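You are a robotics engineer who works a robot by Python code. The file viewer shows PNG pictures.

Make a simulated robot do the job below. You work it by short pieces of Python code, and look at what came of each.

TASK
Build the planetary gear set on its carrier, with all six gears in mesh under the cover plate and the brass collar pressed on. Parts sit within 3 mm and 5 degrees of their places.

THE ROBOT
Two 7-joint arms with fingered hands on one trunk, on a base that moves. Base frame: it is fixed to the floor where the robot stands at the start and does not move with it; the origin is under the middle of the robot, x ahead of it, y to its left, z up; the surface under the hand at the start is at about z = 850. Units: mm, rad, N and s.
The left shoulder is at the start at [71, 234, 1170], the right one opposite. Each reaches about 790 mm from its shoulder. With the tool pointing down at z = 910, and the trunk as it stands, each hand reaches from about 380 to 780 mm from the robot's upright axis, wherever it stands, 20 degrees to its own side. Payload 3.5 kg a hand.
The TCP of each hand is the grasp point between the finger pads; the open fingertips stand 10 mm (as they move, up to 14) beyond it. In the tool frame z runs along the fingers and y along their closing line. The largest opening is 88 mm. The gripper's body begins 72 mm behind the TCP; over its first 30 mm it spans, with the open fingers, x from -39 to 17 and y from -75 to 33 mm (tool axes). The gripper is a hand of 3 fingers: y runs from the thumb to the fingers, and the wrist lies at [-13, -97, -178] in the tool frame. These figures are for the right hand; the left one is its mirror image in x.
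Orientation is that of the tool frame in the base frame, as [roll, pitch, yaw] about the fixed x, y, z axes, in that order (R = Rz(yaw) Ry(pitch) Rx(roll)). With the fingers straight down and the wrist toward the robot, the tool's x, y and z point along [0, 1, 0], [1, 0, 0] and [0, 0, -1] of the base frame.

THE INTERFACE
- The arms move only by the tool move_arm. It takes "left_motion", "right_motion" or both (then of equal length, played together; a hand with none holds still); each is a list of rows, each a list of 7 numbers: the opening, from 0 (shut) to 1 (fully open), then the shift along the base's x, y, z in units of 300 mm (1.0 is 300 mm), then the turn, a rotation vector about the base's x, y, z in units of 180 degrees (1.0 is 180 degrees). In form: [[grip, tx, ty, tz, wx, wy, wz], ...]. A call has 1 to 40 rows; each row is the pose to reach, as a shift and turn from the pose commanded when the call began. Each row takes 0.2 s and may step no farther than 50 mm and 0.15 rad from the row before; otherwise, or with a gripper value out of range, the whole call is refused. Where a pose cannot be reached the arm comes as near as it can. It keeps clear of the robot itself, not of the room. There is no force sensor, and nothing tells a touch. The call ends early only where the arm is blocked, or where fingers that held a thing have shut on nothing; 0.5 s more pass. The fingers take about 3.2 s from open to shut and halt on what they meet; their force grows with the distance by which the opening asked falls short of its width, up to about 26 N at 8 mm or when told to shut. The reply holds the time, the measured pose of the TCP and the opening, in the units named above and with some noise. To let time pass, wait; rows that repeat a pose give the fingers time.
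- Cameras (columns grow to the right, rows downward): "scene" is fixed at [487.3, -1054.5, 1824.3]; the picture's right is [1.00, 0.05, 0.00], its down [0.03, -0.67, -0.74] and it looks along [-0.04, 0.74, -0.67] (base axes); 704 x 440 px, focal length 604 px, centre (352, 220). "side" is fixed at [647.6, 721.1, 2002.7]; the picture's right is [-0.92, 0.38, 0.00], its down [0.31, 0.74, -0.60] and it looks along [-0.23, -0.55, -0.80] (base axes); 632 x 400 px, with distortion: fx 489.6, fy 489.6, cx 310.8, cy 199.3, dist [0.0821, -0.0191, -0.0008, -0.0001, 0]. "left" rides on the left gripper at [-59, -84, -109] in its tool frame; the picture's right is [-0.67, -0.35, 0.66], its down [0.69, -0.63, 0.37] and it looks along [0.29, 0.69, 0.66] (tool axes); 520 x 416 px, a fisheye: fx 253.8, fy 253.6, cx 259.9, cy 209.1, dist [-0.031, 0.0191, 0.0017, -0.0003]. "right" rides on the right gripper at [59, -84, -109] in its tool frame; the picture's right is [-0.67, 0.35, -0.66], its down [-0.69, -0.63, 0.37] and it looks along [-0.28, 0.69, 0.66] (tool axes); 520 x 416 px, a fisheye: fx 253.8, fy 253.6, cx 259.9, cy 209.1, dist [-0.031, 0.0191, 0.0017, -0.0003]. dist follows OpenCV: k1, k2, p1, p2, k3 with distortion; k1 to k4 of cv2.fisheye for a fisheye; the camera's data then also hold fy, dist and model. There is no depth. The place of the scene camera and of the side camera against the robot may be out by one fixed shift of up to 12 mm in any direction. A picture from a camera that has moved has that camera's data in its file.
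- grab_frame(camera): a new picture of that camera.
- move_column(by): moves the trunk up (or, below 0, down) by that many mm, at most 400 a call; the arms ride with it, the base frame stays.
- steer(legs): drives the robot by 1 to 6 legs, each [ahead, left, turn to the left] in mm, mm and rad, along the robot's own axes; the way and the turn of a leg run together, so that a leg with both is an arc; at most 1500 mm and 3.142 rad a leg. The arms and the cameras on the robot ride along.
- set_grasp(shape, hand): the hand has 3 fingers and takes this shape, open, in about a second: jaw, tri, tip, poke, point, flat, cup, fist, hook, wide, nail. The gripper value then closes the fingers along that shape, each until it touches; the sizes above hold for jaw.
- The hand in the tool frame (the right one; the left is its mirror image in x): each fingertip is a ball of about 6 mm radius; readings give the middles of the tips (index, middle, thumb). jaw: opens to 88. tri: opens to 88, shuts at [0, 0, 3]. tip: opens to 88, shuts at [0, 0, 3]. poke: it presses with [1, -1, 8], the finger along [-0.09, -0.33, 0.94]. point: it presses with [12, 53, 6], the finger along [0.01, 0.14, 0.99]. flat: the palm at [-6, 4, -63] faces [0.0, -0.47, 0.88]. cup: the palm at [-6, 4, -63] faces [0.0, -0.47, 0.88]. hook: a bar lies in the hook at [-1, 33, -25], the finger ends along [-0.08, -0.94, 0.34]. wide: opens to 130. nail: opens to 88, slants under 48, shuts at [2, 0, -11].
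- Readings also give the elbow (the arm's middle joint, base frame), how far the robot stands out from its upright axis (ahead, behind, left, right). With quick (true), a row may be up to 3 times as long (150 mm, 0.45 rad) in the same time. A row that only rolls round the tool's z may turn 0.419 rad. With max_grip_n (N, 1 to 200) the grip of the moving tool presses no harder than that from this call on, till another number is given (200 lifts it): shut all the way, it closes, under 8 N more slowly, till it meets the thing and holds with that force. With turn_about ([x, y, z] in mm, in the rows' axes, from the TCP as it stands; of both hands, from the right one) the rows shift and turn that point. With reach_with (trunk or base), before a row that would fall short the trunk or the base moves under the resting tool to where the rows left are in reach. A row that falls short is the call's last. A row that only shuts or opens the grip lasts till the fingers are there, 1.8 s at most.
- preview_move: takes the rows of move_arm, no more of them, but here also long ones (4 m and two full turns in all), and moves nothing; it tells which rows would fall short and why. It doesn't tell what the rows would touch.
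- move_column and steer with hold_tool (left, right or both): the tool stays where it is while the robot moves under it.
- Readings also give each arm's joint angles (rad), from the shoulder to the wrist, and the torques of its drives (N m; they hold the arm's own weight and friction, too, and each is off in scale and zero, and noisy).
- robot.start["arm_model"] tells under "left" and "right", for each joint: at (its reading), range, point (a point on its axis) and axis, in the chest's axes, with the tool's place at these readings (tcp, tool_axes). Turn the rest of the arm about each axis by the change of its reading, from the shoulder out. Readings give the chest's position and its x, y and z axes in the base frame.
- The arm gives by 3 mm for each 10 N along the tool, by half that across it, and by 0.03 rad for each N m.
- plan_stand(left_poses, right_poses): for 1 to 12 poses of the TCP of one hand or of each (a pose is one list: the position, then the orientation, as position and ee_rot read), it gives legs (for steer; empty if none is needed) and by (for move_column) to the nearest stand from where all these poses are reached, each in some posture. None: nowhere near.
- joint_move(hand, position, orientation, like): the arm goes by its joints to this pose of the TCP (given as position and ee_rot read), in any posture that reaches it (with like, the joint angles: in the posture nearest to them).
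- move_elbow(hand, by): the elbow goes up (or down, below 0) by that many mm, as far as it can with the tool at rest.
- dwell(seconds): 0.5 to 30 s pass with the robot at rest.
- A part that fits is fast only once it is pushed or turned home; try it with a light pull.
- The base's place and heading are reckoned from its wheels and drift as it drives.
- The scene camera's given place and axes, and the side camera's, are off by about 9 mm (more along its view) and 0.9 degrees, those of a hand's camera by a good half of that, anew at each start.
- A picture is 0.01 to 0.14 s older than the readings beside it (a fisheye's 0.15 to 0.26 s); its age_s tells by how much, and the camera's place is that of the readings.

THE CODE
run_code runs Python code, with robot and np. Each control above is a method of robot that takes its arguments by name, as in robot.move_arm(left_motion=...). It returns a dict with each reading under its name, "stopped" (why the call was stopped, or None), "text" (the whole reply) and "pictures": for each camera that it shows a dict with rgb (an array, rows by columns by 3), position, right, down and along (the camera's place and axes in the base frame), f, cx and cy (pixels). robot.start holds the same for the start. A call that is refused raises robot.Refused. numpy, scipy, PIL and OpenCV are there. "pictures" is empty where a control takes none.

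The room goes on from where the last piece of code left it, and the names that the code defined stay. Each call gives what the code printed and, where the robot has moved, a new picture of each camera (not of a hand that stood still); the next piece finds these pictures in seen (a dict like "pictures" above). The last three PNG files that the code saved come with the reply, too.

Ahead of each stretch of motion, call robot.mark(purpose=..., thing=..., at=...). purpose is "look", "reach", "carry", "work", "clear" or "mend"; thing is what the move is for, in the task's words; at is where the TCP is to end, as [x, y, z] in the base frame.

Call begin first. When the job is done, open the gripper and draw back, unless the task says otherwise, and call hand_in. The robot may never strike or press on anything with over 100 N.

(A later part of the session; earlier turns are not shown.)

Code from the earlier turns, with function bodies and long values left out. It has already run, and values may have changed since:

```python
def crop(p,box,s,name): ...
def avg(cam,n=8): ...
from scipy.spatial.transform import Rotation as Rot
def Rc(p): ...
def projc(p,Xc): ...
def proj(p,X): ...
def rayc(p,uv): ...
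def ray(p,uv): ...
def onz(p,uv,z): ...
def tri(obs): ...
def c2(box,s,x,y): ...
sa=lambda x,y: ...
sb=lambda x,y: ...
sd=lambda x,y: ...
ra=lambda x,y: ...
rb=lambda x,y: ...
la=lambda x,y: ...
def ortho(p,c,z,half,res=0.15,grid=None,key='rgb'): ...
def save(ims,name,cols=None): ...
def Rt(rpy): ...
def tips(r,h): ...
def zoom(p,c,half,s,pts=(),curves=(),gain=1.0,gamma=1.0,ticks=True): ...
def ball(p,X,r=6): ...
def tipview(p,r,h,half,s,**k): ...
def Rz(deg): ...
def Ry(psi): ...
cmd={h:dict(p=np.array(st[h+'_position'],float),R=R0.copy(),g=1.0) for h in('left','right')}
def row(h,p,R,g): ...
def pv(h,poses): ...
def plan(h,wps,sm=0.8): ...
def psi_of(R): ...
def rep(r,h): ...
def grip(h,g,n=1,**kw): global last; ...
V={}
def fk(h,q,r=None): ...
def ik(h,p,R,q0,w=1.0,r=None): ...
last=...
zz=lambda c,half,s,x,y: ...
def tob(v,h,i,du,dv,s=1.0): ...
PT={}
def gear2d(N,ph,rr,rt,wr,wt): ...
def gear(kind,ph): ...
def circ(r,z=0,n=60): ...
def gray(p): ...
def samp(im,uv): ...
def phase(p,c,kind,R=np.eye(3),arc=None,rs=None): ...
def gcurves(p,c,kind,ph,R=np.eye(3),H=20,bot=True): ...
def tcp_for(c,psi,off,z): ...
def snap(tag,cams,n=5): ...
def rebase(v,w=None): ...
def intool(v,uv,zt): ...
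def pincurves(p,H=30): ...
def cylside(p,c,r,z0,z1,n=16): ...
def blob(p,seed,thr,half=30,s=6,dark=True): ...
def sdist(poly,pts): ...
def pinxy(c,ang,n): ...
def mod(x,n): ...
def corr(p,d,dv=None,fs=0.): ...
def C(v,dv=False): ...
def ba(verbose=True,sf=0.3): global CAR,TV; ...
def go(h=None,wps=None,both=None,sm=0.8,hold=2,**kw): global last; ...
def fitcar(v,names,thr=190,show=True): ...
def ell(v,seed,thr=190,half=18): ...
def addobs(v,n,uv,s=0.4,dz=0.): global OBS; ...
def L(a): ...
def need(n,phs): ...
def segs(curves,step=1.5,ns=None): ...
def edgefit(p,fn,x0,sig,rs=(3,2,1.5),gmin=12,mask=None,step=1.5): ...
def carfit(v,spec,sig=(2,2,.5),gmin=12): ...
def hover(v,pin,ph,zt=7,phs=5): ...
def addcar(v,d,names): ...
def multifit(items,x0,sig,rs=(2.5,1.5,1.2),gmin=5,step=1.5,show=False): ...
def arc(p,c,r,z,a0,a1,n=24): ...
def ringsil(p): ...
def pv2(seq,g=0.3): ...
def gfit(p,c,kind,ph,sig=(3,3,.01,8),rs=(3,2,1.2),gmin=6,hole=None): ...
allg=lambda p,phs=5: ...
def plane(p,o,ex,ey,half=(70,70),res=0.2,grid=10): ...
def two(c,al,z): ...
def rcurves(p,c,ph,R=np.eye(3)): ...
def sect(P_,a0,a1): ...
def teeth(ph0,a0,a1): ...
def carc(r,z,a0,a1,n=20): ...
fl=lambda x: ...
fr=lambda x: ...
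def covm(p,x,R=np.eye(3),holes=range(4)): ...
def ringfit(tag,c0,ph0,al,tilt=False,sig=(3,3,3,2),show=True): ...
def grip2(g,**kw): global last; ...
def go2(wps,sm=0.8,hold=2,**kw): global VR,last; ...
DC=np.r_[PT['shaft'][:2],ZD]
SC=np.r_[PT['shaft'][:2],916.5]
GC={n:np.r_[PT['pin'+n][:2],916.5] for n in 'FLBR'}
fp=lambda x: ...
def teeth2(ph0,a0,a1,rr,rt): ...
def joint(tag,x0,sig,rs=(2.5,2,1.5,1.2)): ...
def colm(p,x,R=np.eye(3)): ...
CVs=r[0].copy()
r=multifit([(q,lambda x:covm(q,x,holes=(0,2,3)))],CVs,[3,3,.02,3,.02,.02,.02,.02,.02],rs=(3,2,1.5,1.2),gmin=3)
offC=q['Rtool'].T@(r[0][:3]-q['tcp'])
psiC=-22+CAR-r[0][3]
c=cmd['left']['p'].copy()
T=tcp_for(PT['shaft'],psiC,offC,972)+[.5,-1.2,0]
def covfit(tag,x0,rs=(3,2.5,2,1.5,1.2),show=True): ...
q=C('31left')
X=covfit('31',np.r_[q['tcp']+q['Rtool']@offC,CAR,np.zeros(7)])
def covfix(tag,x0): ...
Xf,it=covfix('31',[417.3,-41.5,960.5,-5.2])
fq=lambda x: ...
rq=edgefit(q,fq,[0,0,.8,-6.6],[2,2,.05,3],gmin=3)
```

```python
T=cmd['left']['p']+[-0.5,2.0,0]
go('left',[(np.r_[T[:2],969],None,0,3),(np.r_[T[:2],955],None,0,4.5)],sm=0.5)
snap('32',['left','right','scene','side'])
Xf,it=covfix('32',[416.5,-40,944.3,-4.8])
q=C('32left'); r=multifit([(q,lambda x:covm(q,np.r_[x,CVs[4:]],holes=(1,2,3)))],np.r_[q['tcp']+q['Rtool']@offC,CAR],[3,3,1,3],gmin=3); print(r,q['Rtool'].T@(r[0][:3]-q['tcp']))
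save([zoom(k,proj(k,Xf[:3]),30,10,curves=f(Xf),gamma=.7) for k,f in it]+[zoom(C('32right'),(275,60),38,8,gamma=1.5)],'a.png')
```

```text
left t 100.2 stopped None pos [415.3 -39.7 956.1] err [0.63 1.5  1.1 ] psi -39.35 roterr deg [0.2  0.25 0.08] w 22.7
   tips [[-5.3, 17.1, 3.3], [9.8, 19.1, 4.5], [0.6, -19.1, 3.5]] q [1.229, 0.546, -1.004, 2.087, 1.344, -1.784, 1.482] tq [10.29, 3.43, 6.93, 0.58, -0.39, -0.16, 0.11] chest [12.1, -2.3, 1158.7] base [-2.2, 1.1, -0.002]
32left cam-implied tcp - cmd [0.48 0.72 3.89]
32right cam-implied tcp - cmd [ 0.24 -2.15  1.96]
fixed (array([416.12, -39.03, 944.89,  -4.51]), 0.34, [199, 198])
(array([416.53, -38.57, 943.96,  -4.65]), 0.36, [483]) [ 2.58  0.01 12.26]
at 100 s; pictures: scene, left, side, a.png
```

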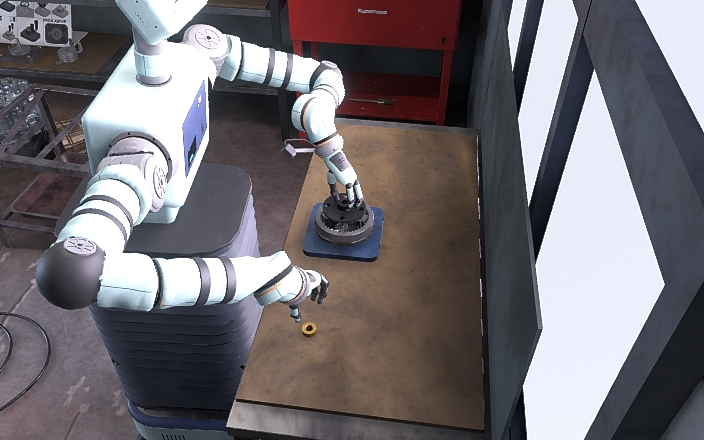

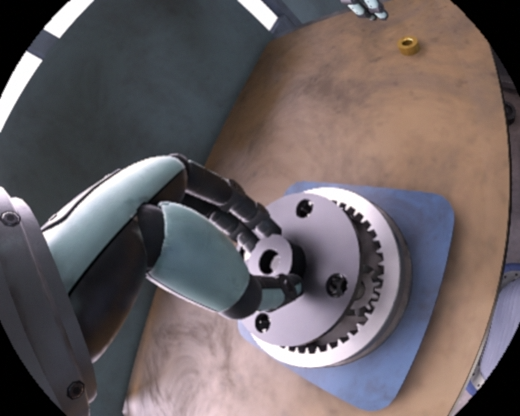

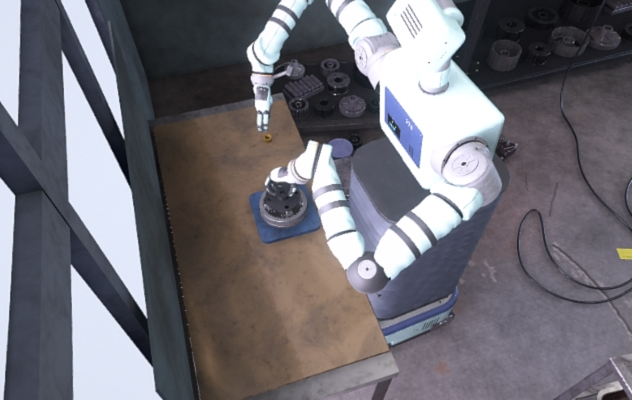

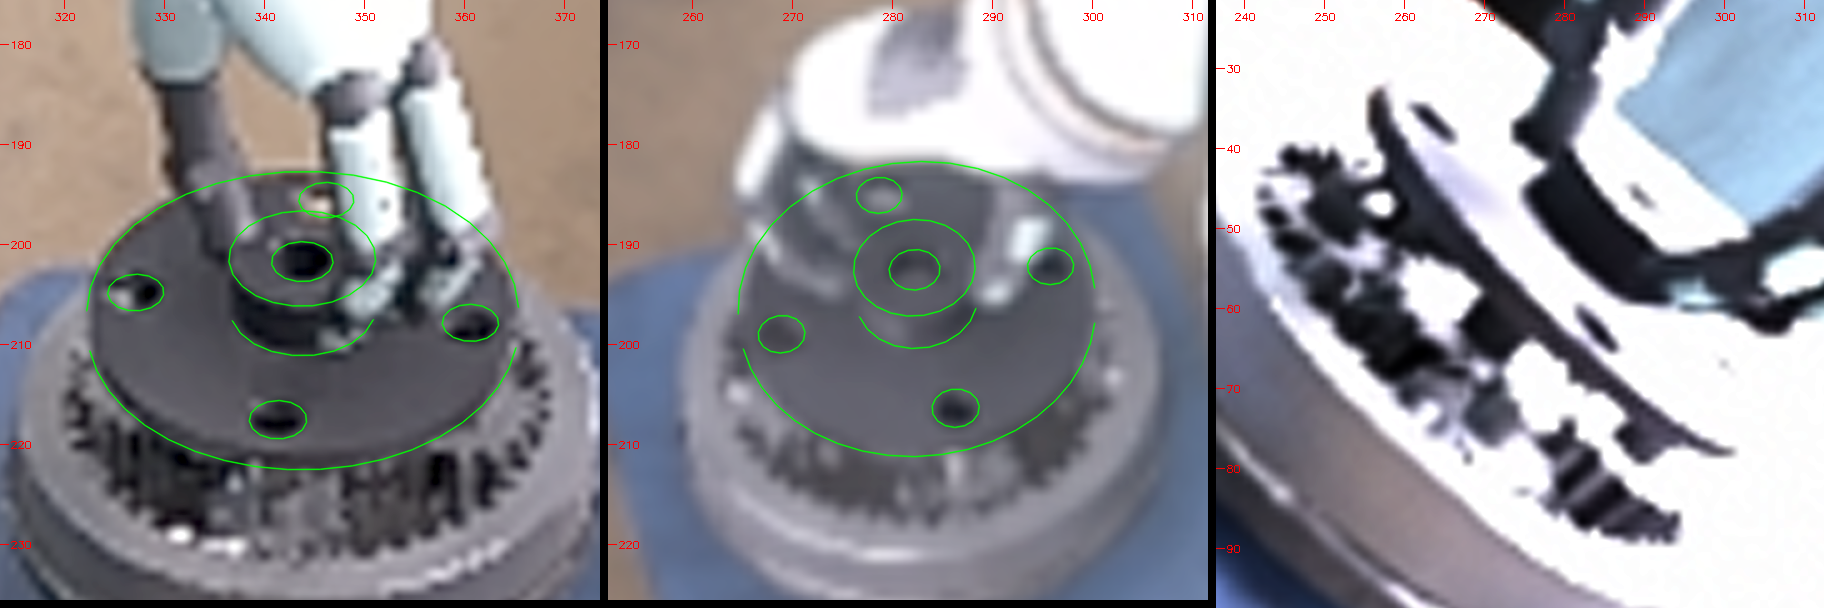

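```python
T=cmd['left']['p']+[0.2,-0.8,0]
go('left',[(np.r_[T[:2],947],psiC-0.2,0,6),(np.r_[T[:2],932.5],psiC-0.2,0,4)],sm=0.5)
snap('33',['left','right','scene','side'])
Xf,it=covfix('33',[416.5,-40,923.3,-4.8])
q=C('33left'); r=multifit([(q,lambda x:covm(q,np.r_[x,CVs[4:]],holes=()))],np.r_[q['tcp']+q['Rtool']@offC,CAR],[3,3,1,3],gmin=3); print(r,q['Rtool'].T@(r[0][:3]-q['tcp']))
save([zoom(k,proj(k,Xf[:3]),32,10,curves=f(Xf),gamma=.7) for k,f in it]+[zoom(C('33right'),(270,65),40,8,gamma=1.5),zoom(q,(305,270),80,4,gamma=.8)],'a.png',2)
```

```text
left t 101.9 stopped None pos [414.9 -41.9 934.8] err [0.03 0.1  2.3 ] psi -39.75 roterr deg [ 0.23  0.37 -0.12] w 22.8
   tips [[-5.3, 17.1, 3.3], [9.3, 18.6, 2.9], [0.6, -19.1, 3.5]] q [1.171, 0.525, -1.011, 2.072, 1.274, -1.759, 1.435] tq [9.39, 2.79, 5.73, 0.34, -0.17, -0.17, 0.15] chest [11.7, 0.1, 1158.2] base [-2.2, 1.1, -0.002]
33left cam-implied tcp - cmd [-0.35  0.36  4.51]
33right cam-implied tcp - cmd [-0.09 -2.12  2.01]
fixed (array([415.43, -40.42, 923.8 ,  -4.18]), 0.36, [177, 181])
(array([417.45, -39.88, 921.37,  -4.86]), 0.72, [345]) [ 3.27  0.86 12.78]
at 102 s; pictures: scene, left, side, a.png
```

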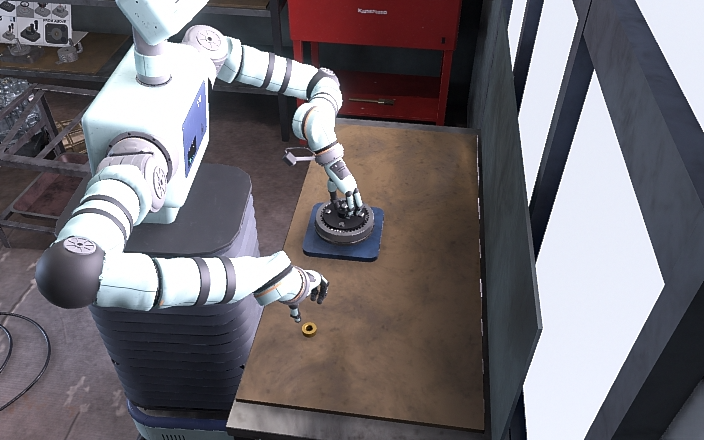

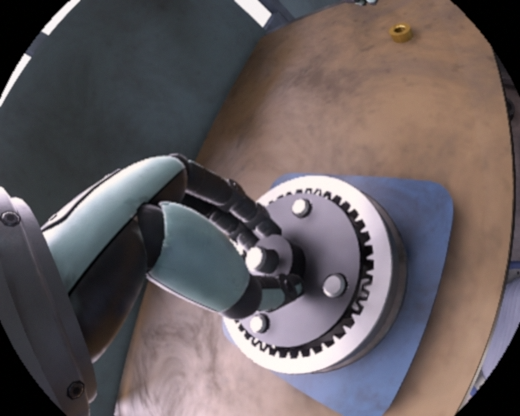

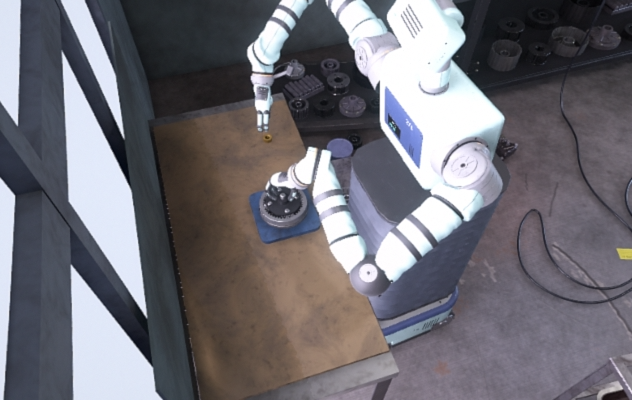

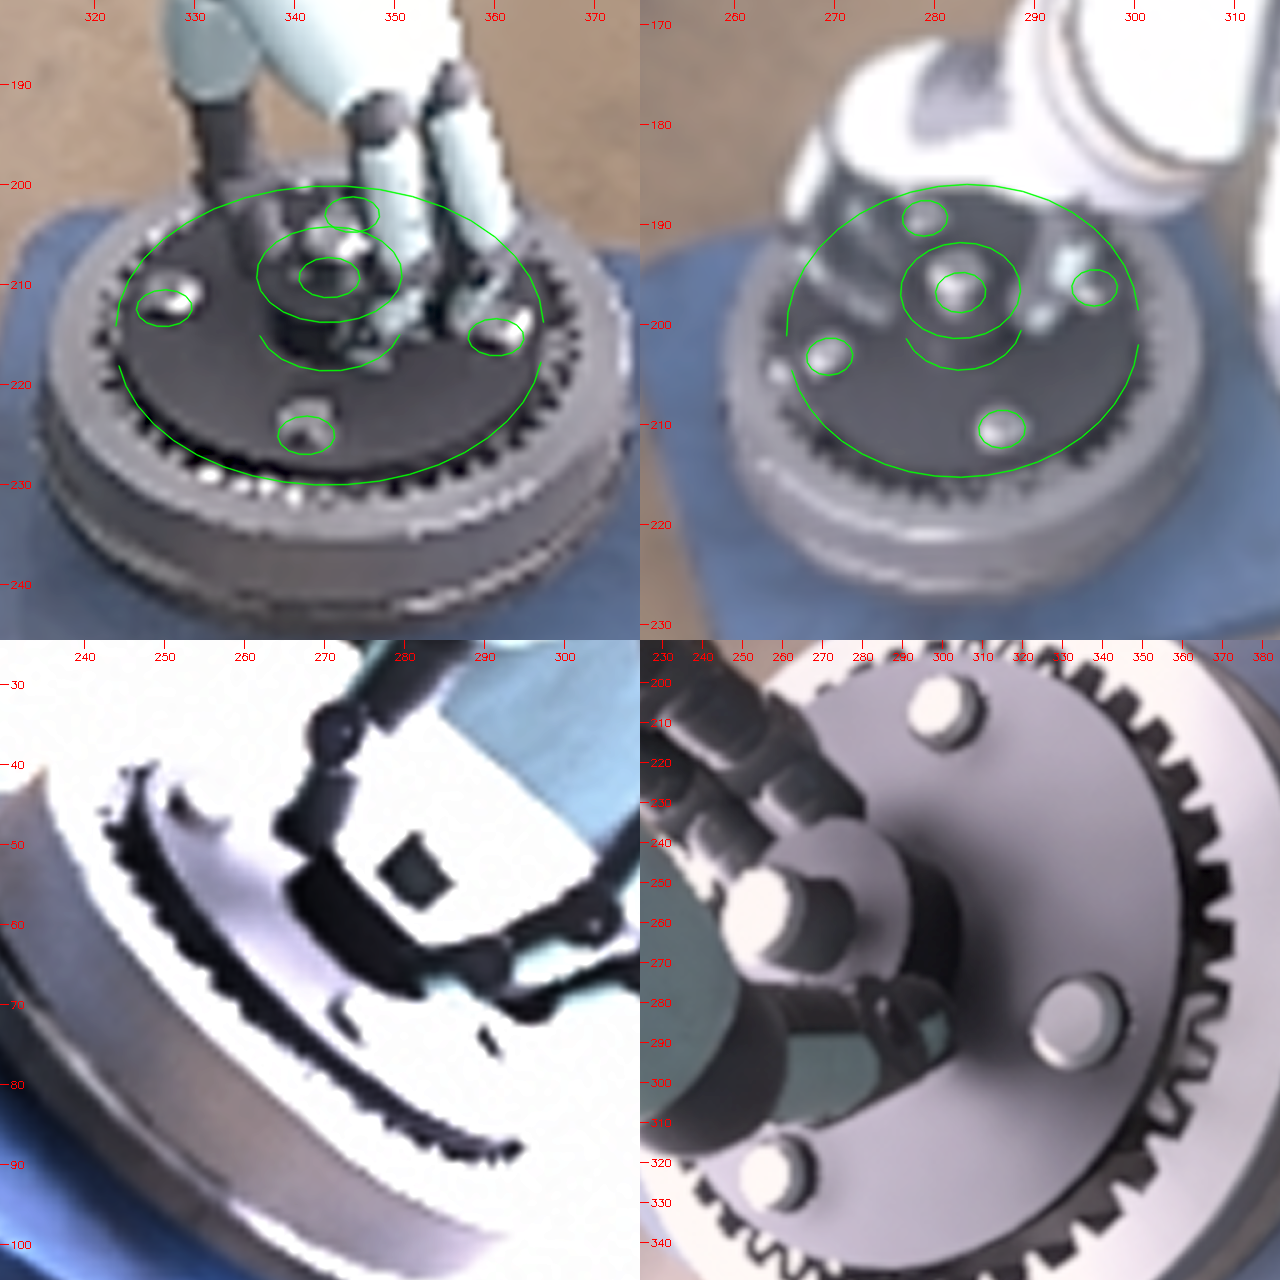

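```python
cl=cmd['left']['p'].copy(); TR=tcp_for((365.2,-323.6),55,(-1.0,-0.2),874.3)
robot.mark(purpose='clear',thing='cover plate',at=[490,120,985])
grip('left',0.48)
go('left',[(cl+[0,0,25],None,None,14),(cl+[6,16,48],None,None,24),((490,120,985),-52,None,35)],hold=0)
print(pv('right',[(TR,55),(TR+[0,0,100],55),((400,-150,985),52),((416,-40,975),50),((416,-40,935),50)]))
robot.mark(purpose='reach',thing='brass collar',at=L(TR))
go('right',[(TR+[0,0,22],55,0.5,22),(TR,55,0.5,10)])
snap('34',['left','right','scene','side'])
p=C('34right'); q=C('34left')
rc=multifit([(p,lambda x:colm(p,x))],np.r_[365.2,-323.6,876.3,15,6.5,11.3],[2,2,.05,.3,.5,1]); print(rc,p['Rtool'].T@(rc[0][:3]-p['tcp']))
Xf,it=covfix('34',[416.5,-40,923.3,-4.8])
save([zoom(p,(258,248),45,8,proj(p,tips(last,'right')),colm(p,rc[0]),gamma=1.6),zoom(q,proj(q,SC),72,5,curves=covm(q,np.r_[Xf,CVs[4:]]),gamma=.8)],'a.png')
```

```text
left t 103.3 stopped None pos [414.7 -42.1 934.1] err [-0.17 -0.1   1.6 ] psi -39.81 roterr deg [ 0.32  0.3  -0.17] w 40.5
   tips [[-5.6, 27.5, 3.5], [9.2, 26.4, 4.4], [0.1, -28.3, 2.7]] q [1.168, 0.525, -1.012, 2.07, 1.271, -1.756, 1.431] tq [9.16, 3.19, 5.46, 0.34, -0.08, -0.15, 0.06] chest [11.7, -0.0, 1158.1] base [-2.2, 1.1, -0.002]
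left t 105.6 stopped None pos [489.7 120.7 986.5] err [-0.3  0.7  1.5] psi -52.13 roterr deg [-0.14  0.03 -0.13] w 40.2
   tips [[-5.6, 27.5, 3.5], [9.2, 26.4, 4.4], [0.1, -28.3, 2.7]] q [1.021, 0.944, -0.635, 1.972, 1.712, -1.524, 0.604] tq [9.47, 7.89, 5.43, -0.22, -0.01, 0.02, 0.12] chest [12.3, -1.1, 1157.0] base [-2.2, 1.1, -0.002]
ok
right t 107.2 stopped None pos [ 363.5 -322.9  874.5] err [-1.   -0.04  0.2 ] psi 54.96 roterr deg [ 0.14  0.46 -0.04] w 43.5
   tips [[5.1, 26.9, 3.5], [-8.6, 28.4, 2.6], [-0.4, -28.6, 2.8]] q [0.229, 1.719, -0.548, 2.159, 1.984, -0.607, -0.445] tq [4.64, 9.89, 5.56, 0.47, 0.22, 0.32, 0.04] chest [12.2, -1.1, 1157.0] base [-2.2, 1.1, -0.002]
34left cam-implied tcp - cmd [-0.63 -0.08  3.91]
34right cam-implied tcp - cmd [-0.04 -0.96  0.03]
(array([ 365.81, -323.51,  876.3 ,   14.41,    6.75,   11.56]), 0.19, [132]) [-1.56  0.6  -2.  ]
fixed (array([415.59, -40.23, 924.77,  -4.25]), 0.37, [190, 178])
at 107 s; pictures: scene, right, left, side, a.png
```

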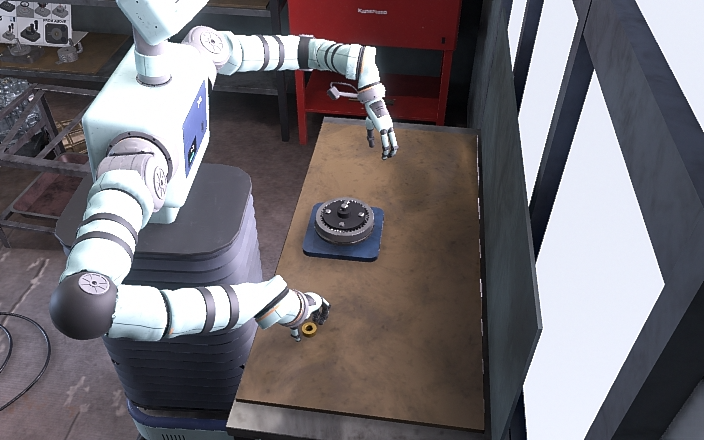

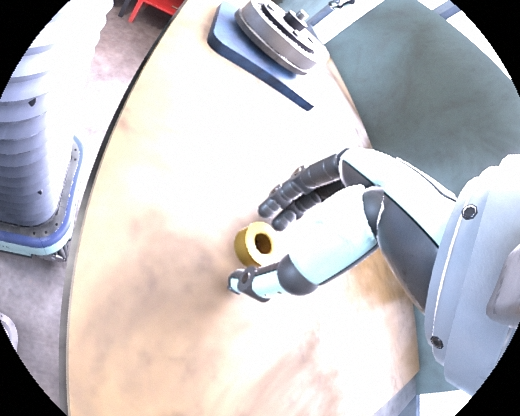

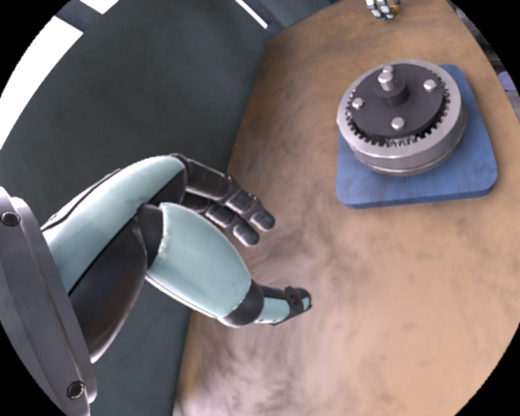

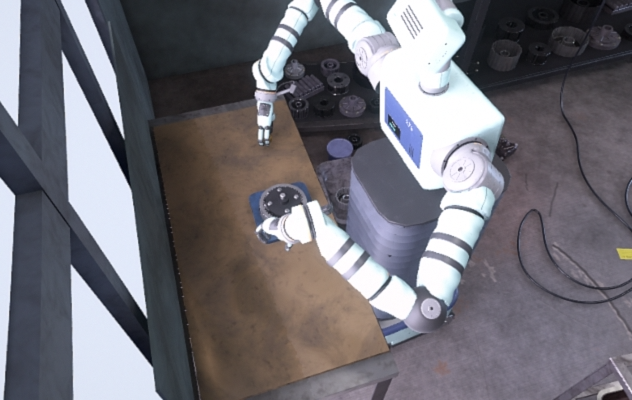

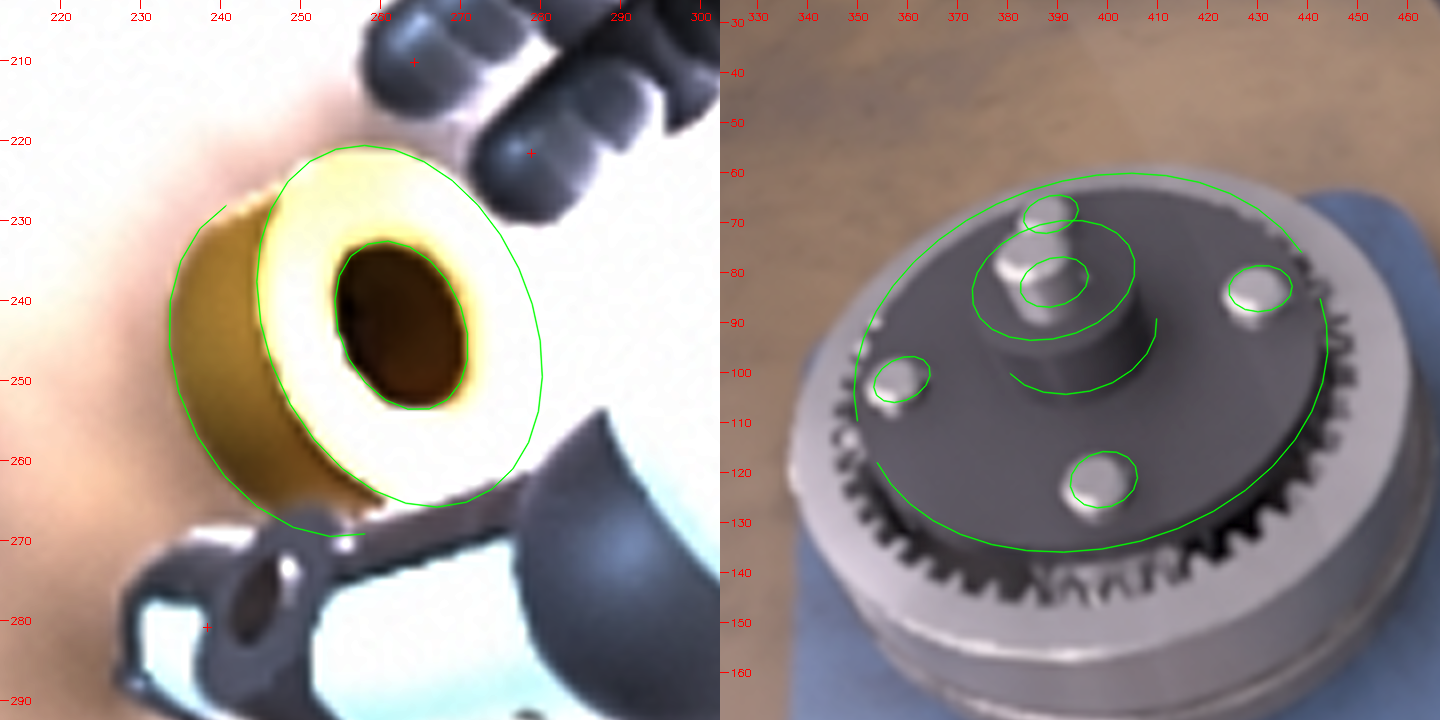

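```python
grip('right',0.0,1,max_grip_n=22)
snap('35',['right'])
p=C('35right'); CO=rc[0].copy(); rc=multifit([(p,lambda x:colm(p,np.r_[x,CO[3:]]))],CO[:3],[2,2,.05]); offK=p['Rtool'].T@(rc[0][:3]-p['tcp']); print(rc,offK)
assert 17<last['right_gripper_width']<31 and rc[1]<.45
c=cmd['right']['p'].copy(); T=tcp_for(PT['shaft'],50,offK,966)
robot.mark(purpose='carry',thing='brass collar',at=L(np.r_[T[:2],958]))
go('right',[(c+[0,0,25],None,0,12),(c+[5,25,75],54,0,26),(c+[22,125,105],52,0,32),(T+[-3,-16,14],50,0,32),(T,50,0,11)])
snap('36',['left','right','scene','side'])
def colfit(tag,x0,rs=(3,2.5,2,1.5,1.2)):
    q=C(tag+'left'); p=C(tag+'right'); sc_=C(tag+'scene'); sd_=C(tag+'side')
    az=lambda k:np.degrees(np.arctan2(*(k['position']-DC)[1::-1])); Rr=lambda x:Rot.from_rotvec(np.radians([x[3],x[4],0])).as_matrix()
    # x: collar top(3), tilt(2), cover plate top centre(3), dq(3), dp(3)
    def m(k,x,d,col=True):
        a=az(k); cv=x[5:8]+d
        return colm(k,np.r_[x[:3]+d,14.6,6.8,11.6],Rr(x))+[proj(k,cv+carc(48,-5,a-70,a+70,20)),proj(k,cv+carc(48,-.4,a-70,a+70,20)),proj(k,cv+carc(16.1,0,a-75,a+75,10)),proj(k,DC+d+carc(66.9,0,a-70,a+70,24))]
    it=[(q,lambda x:m(q,x,x[8:11])),(p,lambda x:m(p,x,x[11:14])),(sc_,lambda x:m(sc_,x,np.zeros(3))),(sd_,lambda x:m(sd_,x,np.zeros(3)))]
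    r=multifit(it[:3],x0,[3,3,3,2,2,.3,.3,1,.25,.25,.25,.25,.25,.25],rs=rs,gmin=3); print(r); x=r[0]
    save([zoom(k,proj(k,x[:3]-[0,0,15]),h_,s_,curves=f(x),gamma=g_) for (k,f),h_,s_,g_ in zip(it,(50,80,25,25),(8,5,16,16),(.8,1.5,.8,.8))],'a.png',2)
    return x
p=C('36right'); K=colfit('36',np.r_[p['tcp']+p['Rtool']@offK,0,0,PT['shaft'][:2],923.3,0,1,0,0,0,0]); print(p['Rtool'].T@(K[:3]+K[11:14]-p['tcp']))
```

```text
right t 108.9 stopped None pos [ 363.6 -323.   874.5] err [-0.9  -0.14  0.2 ] psi 54.96 roterr deg [ 0.14  0.46 -0.04] w 18.1
   tips [[4.6, 14.5, 3.5], [-8.9, 16.6, 2.8], [0.9, -16.7, 1.8]] q [0.229, 1.719, -0.548, 2.159, 1.984, -0.606, -0.445] tq [4.82, 9.38, 5.62, 0.53, 0.22, 0.31, 0.02] chest [12.3, -1.1, 1157.0] base [-2.2, 1.1, -0.002]
35right cam-implied tcp - cmd [ 0.06 -0.97  0.03]
(array([ 366.07, -323.81,  876.29]), 0.51, [108]) [-1.89  0.5  -1.98]
Traceback (most recent call last):
  File "code63", line 5, in <module>
    assert 17<last['right_gripper_width']<31 and rc[1]<.45
           ^^^^^^^^^^^^^^^^^^^^^^^^^^^^^^^^^^^^^^^^^^^^^^^
AssertionError
at 109 s; pictures: scene, right, side
```

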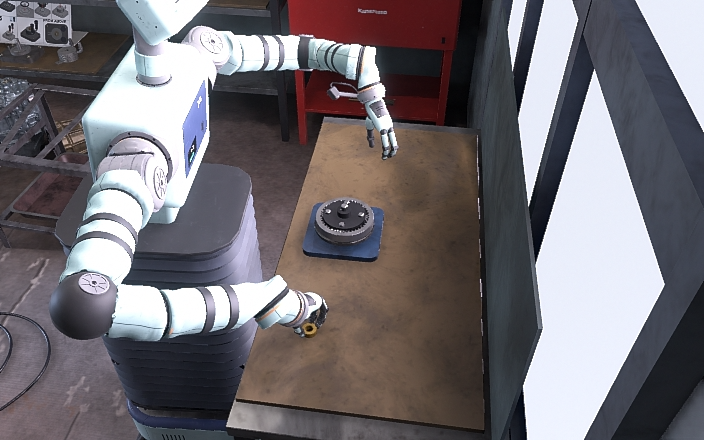

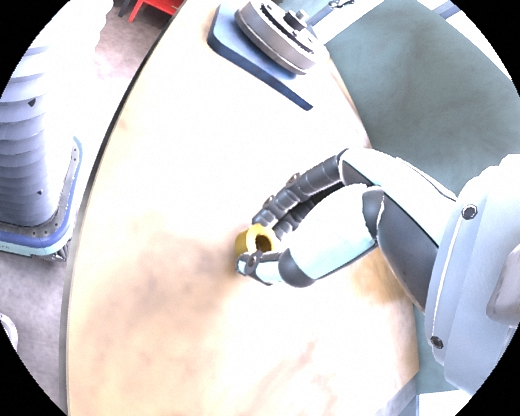

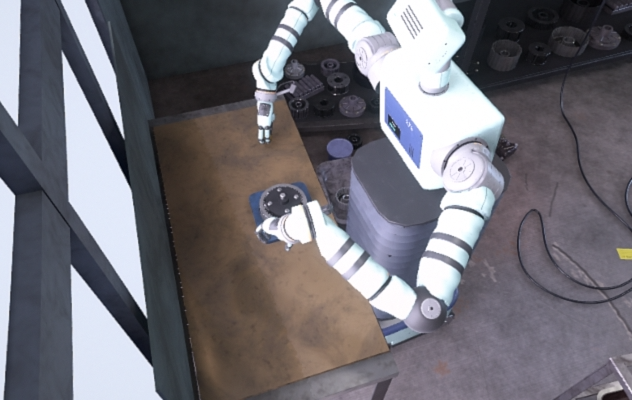

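```python
snap('35',['scene','side','left'])
Rr=lambda x:Rot.from_rotvec(np.radians([x[3],x[4],0])).as_matrix()
r2=multifit([(p,lambda x:colm(p,np.r_[x[:3],CO[3:]],Rr(x)))],np.r_[CO[:3],0,0],[2,2,.3,10,10]); print(r2)
save([zoom(p,(258,248),40,8,proj(p,tips(last,'right')),colm(p,np.r_[rc[0],CO[3:]]),gamma=1.6),zoom(V['35scene'],(309,325),20,16),zoom(V['35left'],(388,15),20,16),zoom(V['34scene'],(309,325),20,16)],'a.png',2)
```

```text
35left cam-implied tcp - cmd [-0.53 -0.09  3.91]
(array([ 368.84, -322.97,  873.2 ,   -1.76,    0.02]), 0.38, [117])
at 109 s; pictures: a.png
```

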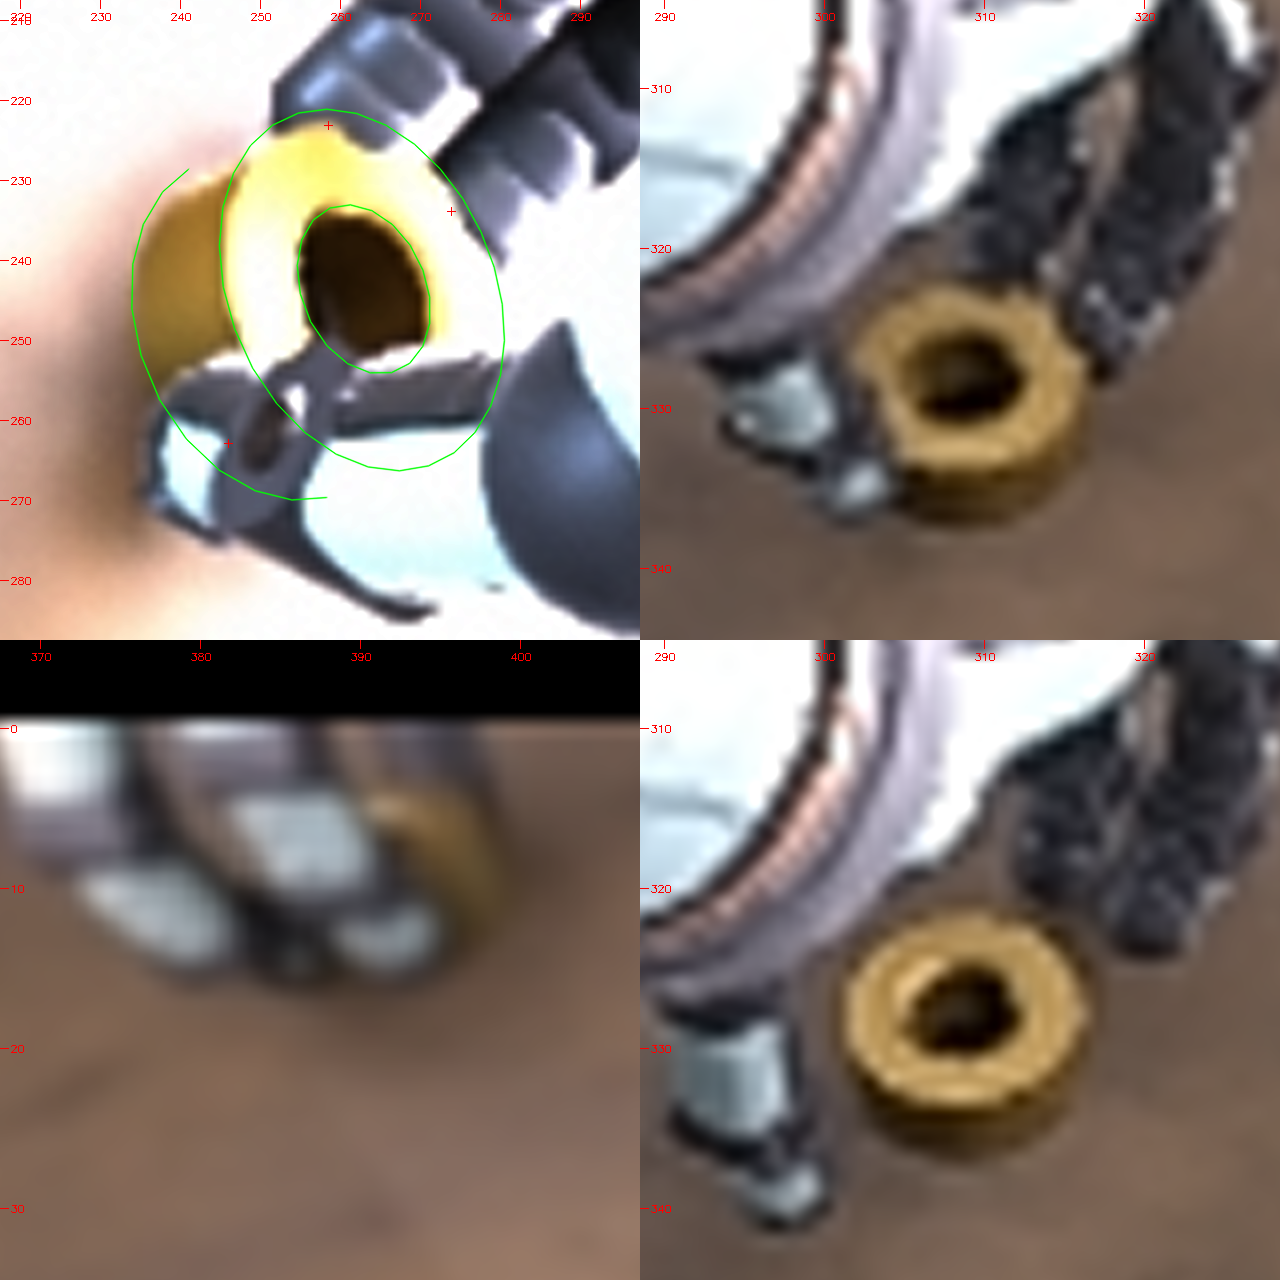

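```python
c=cmd['right']['p'].copy(); T=tcp_for(PT['shaft'],50,offK,966)
robot.mark(purpose='carry',thing='brass collar',at=L(np.r_[T[:2],958]))
go('right',[(c+[0,0,25],None,0,12),(c+[5,25,75],54,0,26),(c+[22,125,105],52,0,32),(T+[-3,-16,14],50,0,32),(T,50,0,11)])
snap('36',['left','right','scene','side'])
def colfit(tag,x0,rs=(3,2.5,2,1.5,1.2)):
    q=C(tag+'left'); p=C(tag+'right'); sc_=C(tag+'scene'); sd_=C(tag+'side')
    az=lambda k:np.degrees(np.arctan2(*(k['position']-DC)[1::-1])); Rr=lambda x:Rot.from_rotvec(np.radians([x[3],x[4],0])).as_matrix()
    # x: collar top(3), tilt(2), cover plate top centre(3), dq(3), dp(3)
    def m(k,x,d,col=True):
        a=az(k); cv=x[5:8]+d
        return colm(k,np.r_[x[:3]+d,14.6,6.8,11.6],Rr(x))+[proj(k,cv+carc(48,-.4,a-70,a+70,20)),proj(k,cv+carc(16.1,0,a-75,a+75,10)),proj(k,DC+d+carc(66.9,0,a-70,a+70,24)),proj(k,SC+d+[0,.3,0]+carc(63.7,-.6,a-110,a+110,30))]
    it=[(q,lambda x:m(q,x,x[8:11])),(p,lambda x:m(p,x,x[11:14])),(sc_,lambda x:m(sc_,x,np.zeros(3))),(sd_,lambda x:m(sd_,x,np.zeros(3)))]
    r=multifit(it[:3],x0,[3,3,3,2,2,.3,.3,1,.25,.25,.25,.25,.25,.25],rs=rs,gmin=3); print(r); x=r[0]
    save([zoom(k,proj(k,x[:3]-[0,0,15]),h_,s_,curves=f(x),gamma=g_) for (k,f),h_,s_,g_ in zip(it,(50,80,25,25),(8,5,16,16),(.8,1.5,.8,.8))],'a.png',2)
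    return x
p=C('36right'); K=colfit('36',np.r_[p['tcp']+p['Rtool']@offK,0,0,PT['shaft'][:2],923.3,0,1,0,0,0,0]); print(p['Rtool'].T@(K[:3]+K[11:14]-p['tcp']))
```

```text
right t 112.7 stopped None pos [414.2 -39.1 966. ] err [-0.55  0.07  0.  ] psi 50.20 roterr deg [0.08 0.23 0.2 ] w 19.0
   tips [[6.2, 14.0, 3.6], [-9.7, 15.9, 3.0], [-0.5, -17.6, 2.3]] q [1.183, 0.878, -0.948, 2.218, 1.466, -1.484, 1.082] tq [10.29, 3.83, 6.33, 1.03, -0.17, 0.29, -0.02] chest [13.2, 0.0, 1157.5] base [-2.2, 1.1, -0.002]
36left cam-implied tcp - cmd [0.03 0.94 4.47]
36right cam-implied tcp - cmd [1.54 0.8  0.43]
(array([416.96, -43.1 , 967.45,   0.56,   0.61, 416.3 , -40.67, 925.12,   0.62,   3.37,   1.38,  -0.09,   1.63,   0.43]), 0.3, [432, 495, 170])
[-3.11 -0.75 -1.8 ]
at 113 s; pictures: scene, right, side, a.png
```

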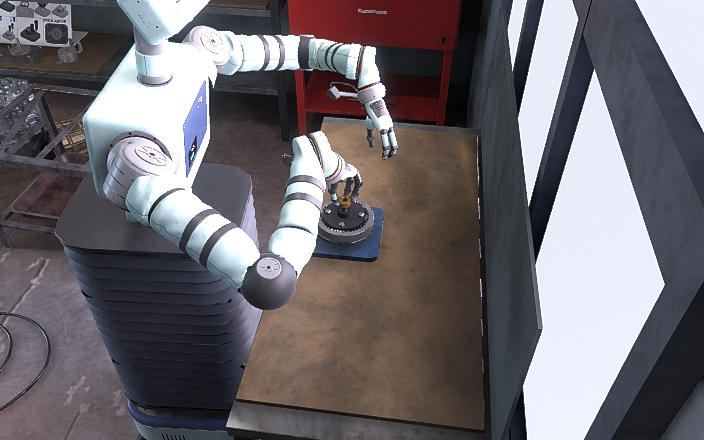

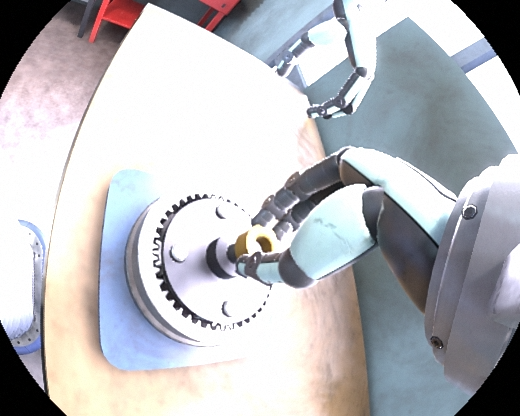

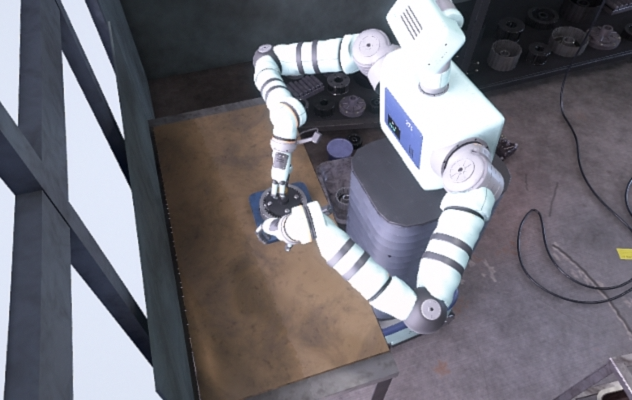

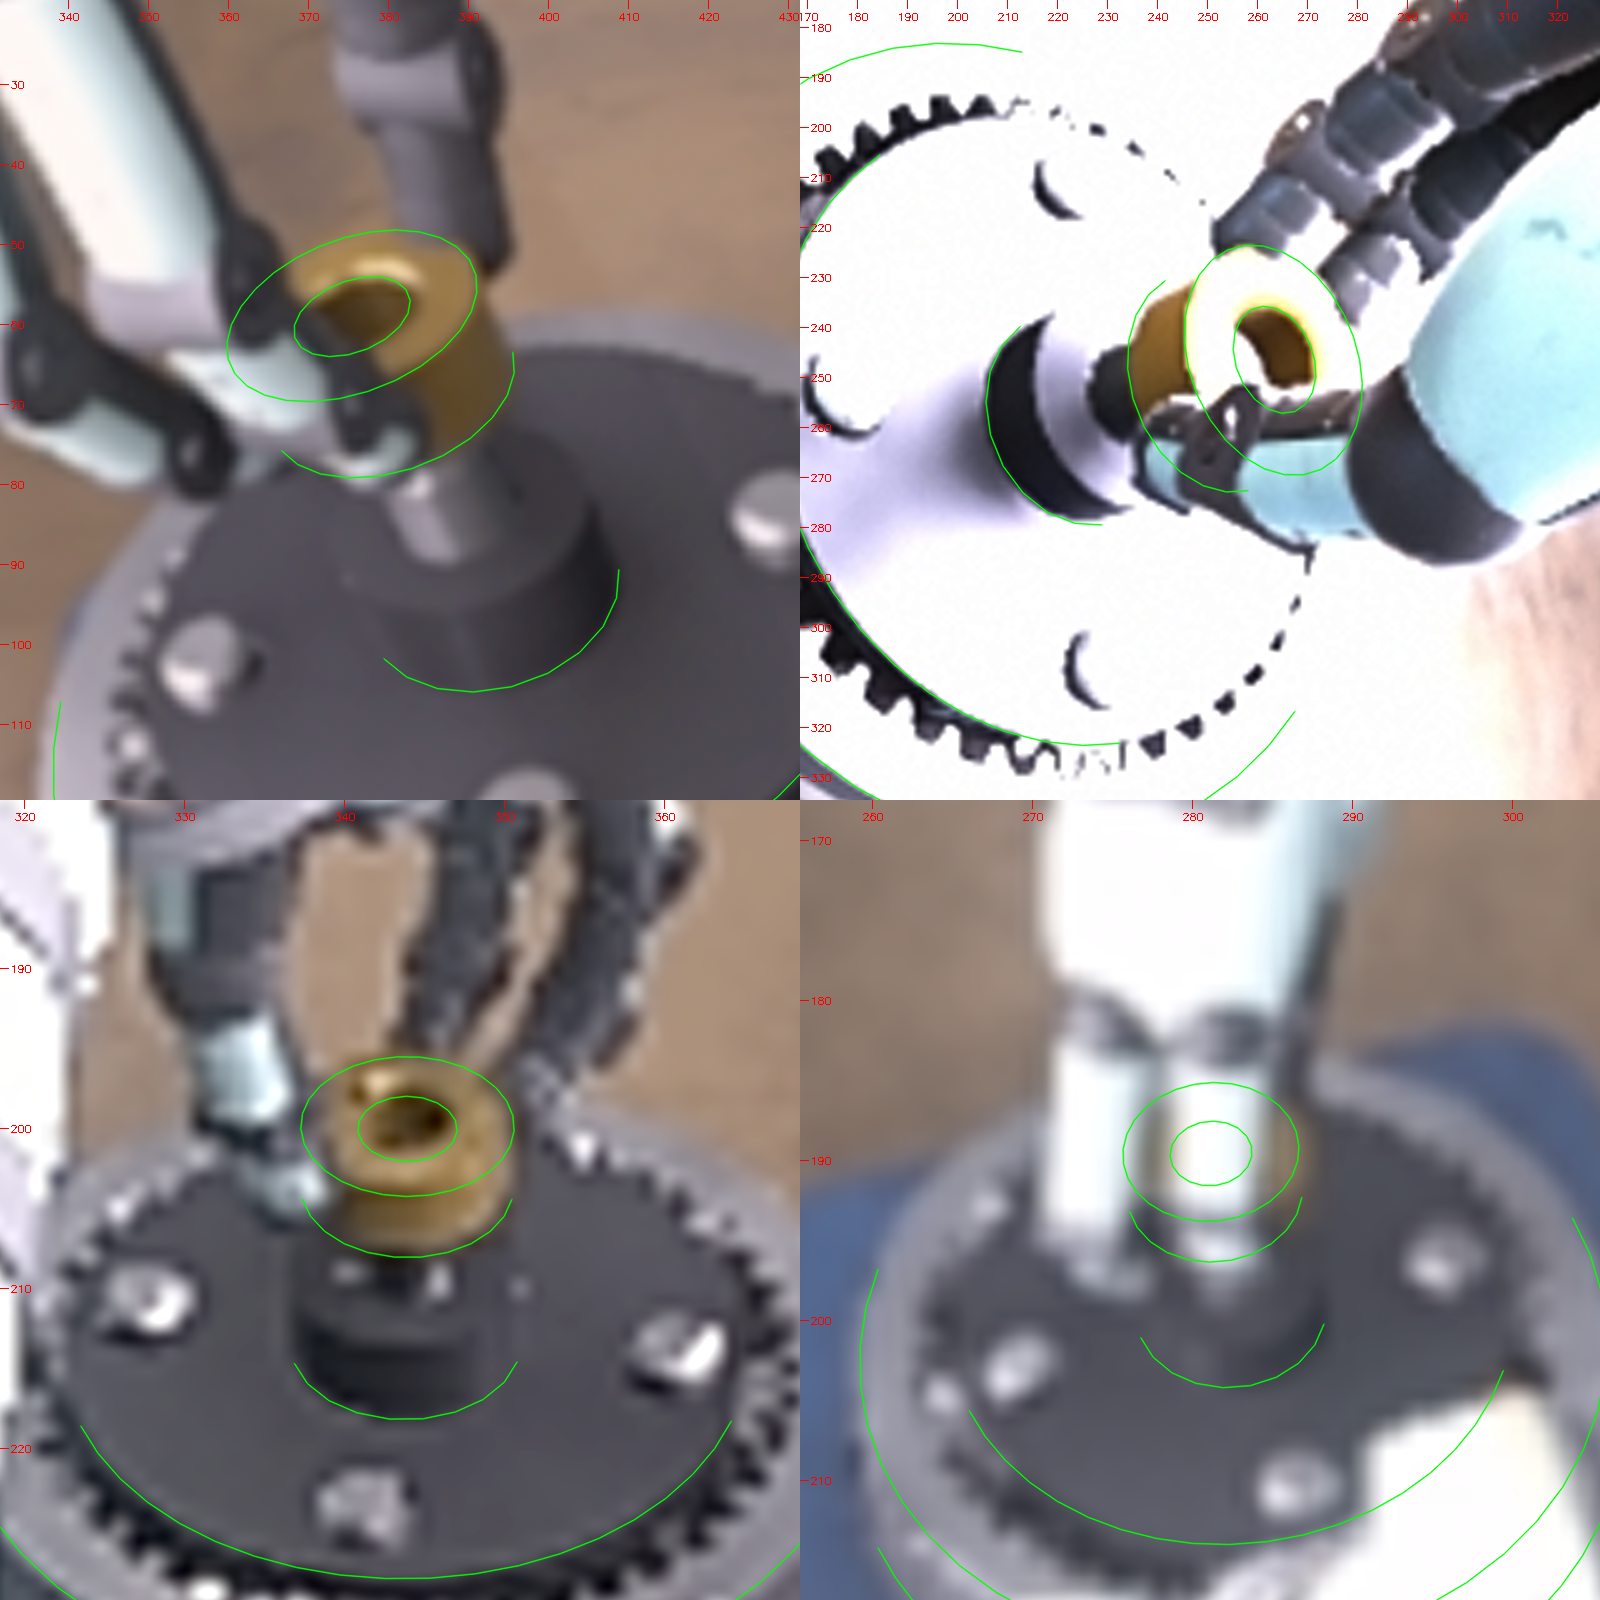

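```python
p=C('36right'); q=C('36left')
rp,cu=carfit('36right',dict(B=27,R=27,L=27,S=42),sig=(2,2,.05)); print(rp,'collar minus shaft',K[:2]+K[11:13]-PT['shaft'][:2]-rp[0][:2])
ax=lambda k,c:proj(k,np.array([[c[0],c[1],935],[c[0],c[1],975]]))
save([zoom(p,(235,258),62,8,curves=cu+[ax(p,PT['shaft']+rp[0])],pts=[proj(p,K[:3]+K[11:14])],gamma=1.3)],'a.png')
```

```text
(array([-1.6 ,  0.5 , -0.02]), 0.62, 113, 130) collar minus shaft [ 1.96 -1.97]
at 113 s; pictures: a.png
```

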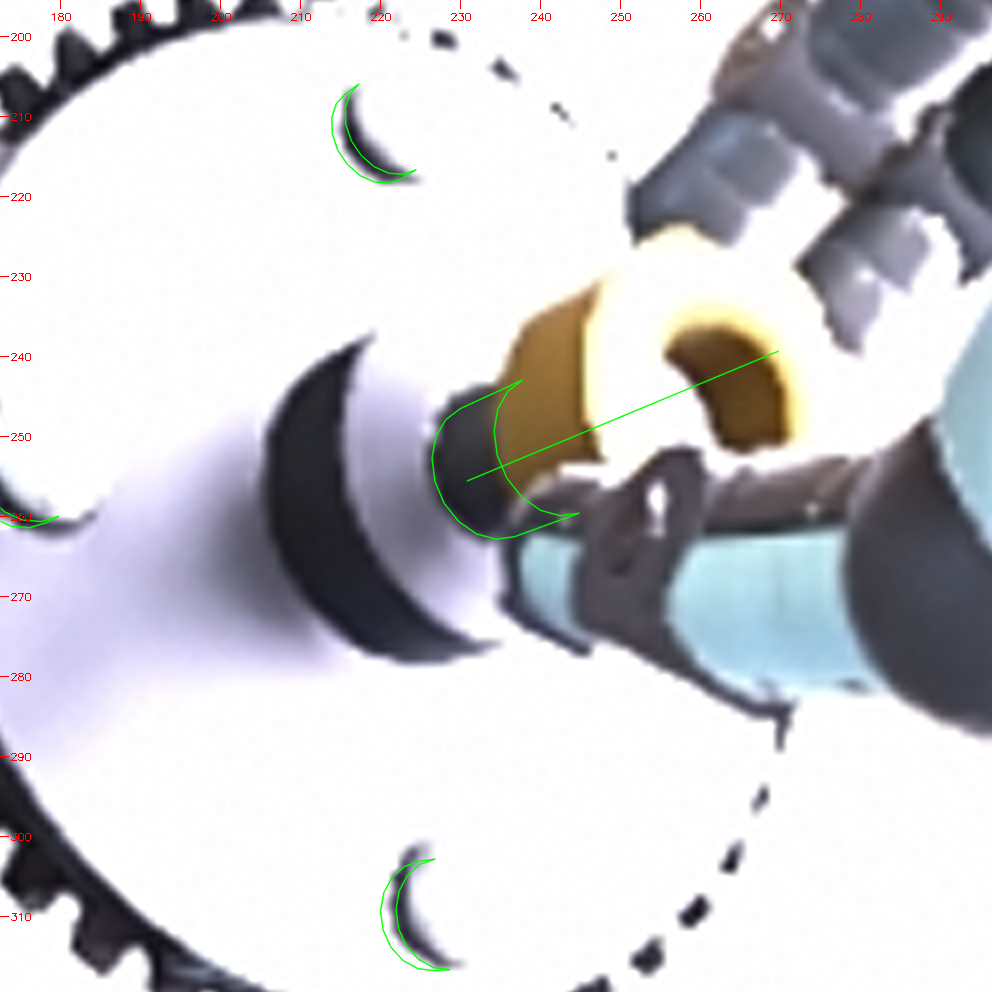

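```python
def force(r,r0,h='right'):
    q0=np.array(r[h+'_joint angles']); J=np.array([(fk(h,q0+1e-4*np.eye(7)[i],r)[0]-fk(h,q0,r)[0])/1e-4/1000 for i in range(7)])
    return np.linalg.lstsq(J,np.array(r[h+'_joint torques'])-r0[h+'_joint torques'],rcond=None)[0]
free=last; T=cmd['right']['p']+[-0.4,2.3,0]
robot.mark(purpose='work',thing='brass collar',at=L(np.r_[T[:2],948]))
go('right',[(np.r_[T[:2],963],None,0,3),(np.r_[T[:2],951],None,0,3)],sm=0.5)
print('force',force(last,free))
snap('37',['left','right','scene','side'])
p=C('37right'); K2=colfit('37',np.r_[PT['shaft'][:2],953.5,0,0,K[5:]]); print(p['Rtool'].T@(K2[:3]+K2[11:14]-p['tcp']))
```

```text
right t 114.7 stopped None pos [413.9 -36.7 950.9] err [-0.45  0.17 -0.1 ] psi 50.20 roterr deg [0.08 0.23 0.2 ] w 18.9
   tips [[5.0, 15.1, 2.9], [-8.7, 15.7, 2.7], [-0.3, -16.0, 2.3]] q [1.136, 0.852, -0.948, 2.211, 1.419, -1.487, 1.073] tq [10.53, 2.95, 5.62, 1.39, 0.13, 0.15, 0.08] chest [13.5, 0.0, 1157.9] base [-2.2, 1.1, -0.002]
force [-0.77  1.62 -0.8 ]
37left cam-implied tcp - cmd [0.32 0.93 4.26]
37right cam-implied tcp - cmd [ 0.98 -0.51  1.07]
(array([416.17, -40.68, 952.82,   1.09,   0.62, 416.32, -40.88, 924.66,   0.79,   3.8 ,   2.23,  -0.33,   0.76,   0.87]), 0.32, [436, 521, 163])
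[-3.   -1.42 -2.48]
at 115 s; pictures: scene, right, side, a.png
```

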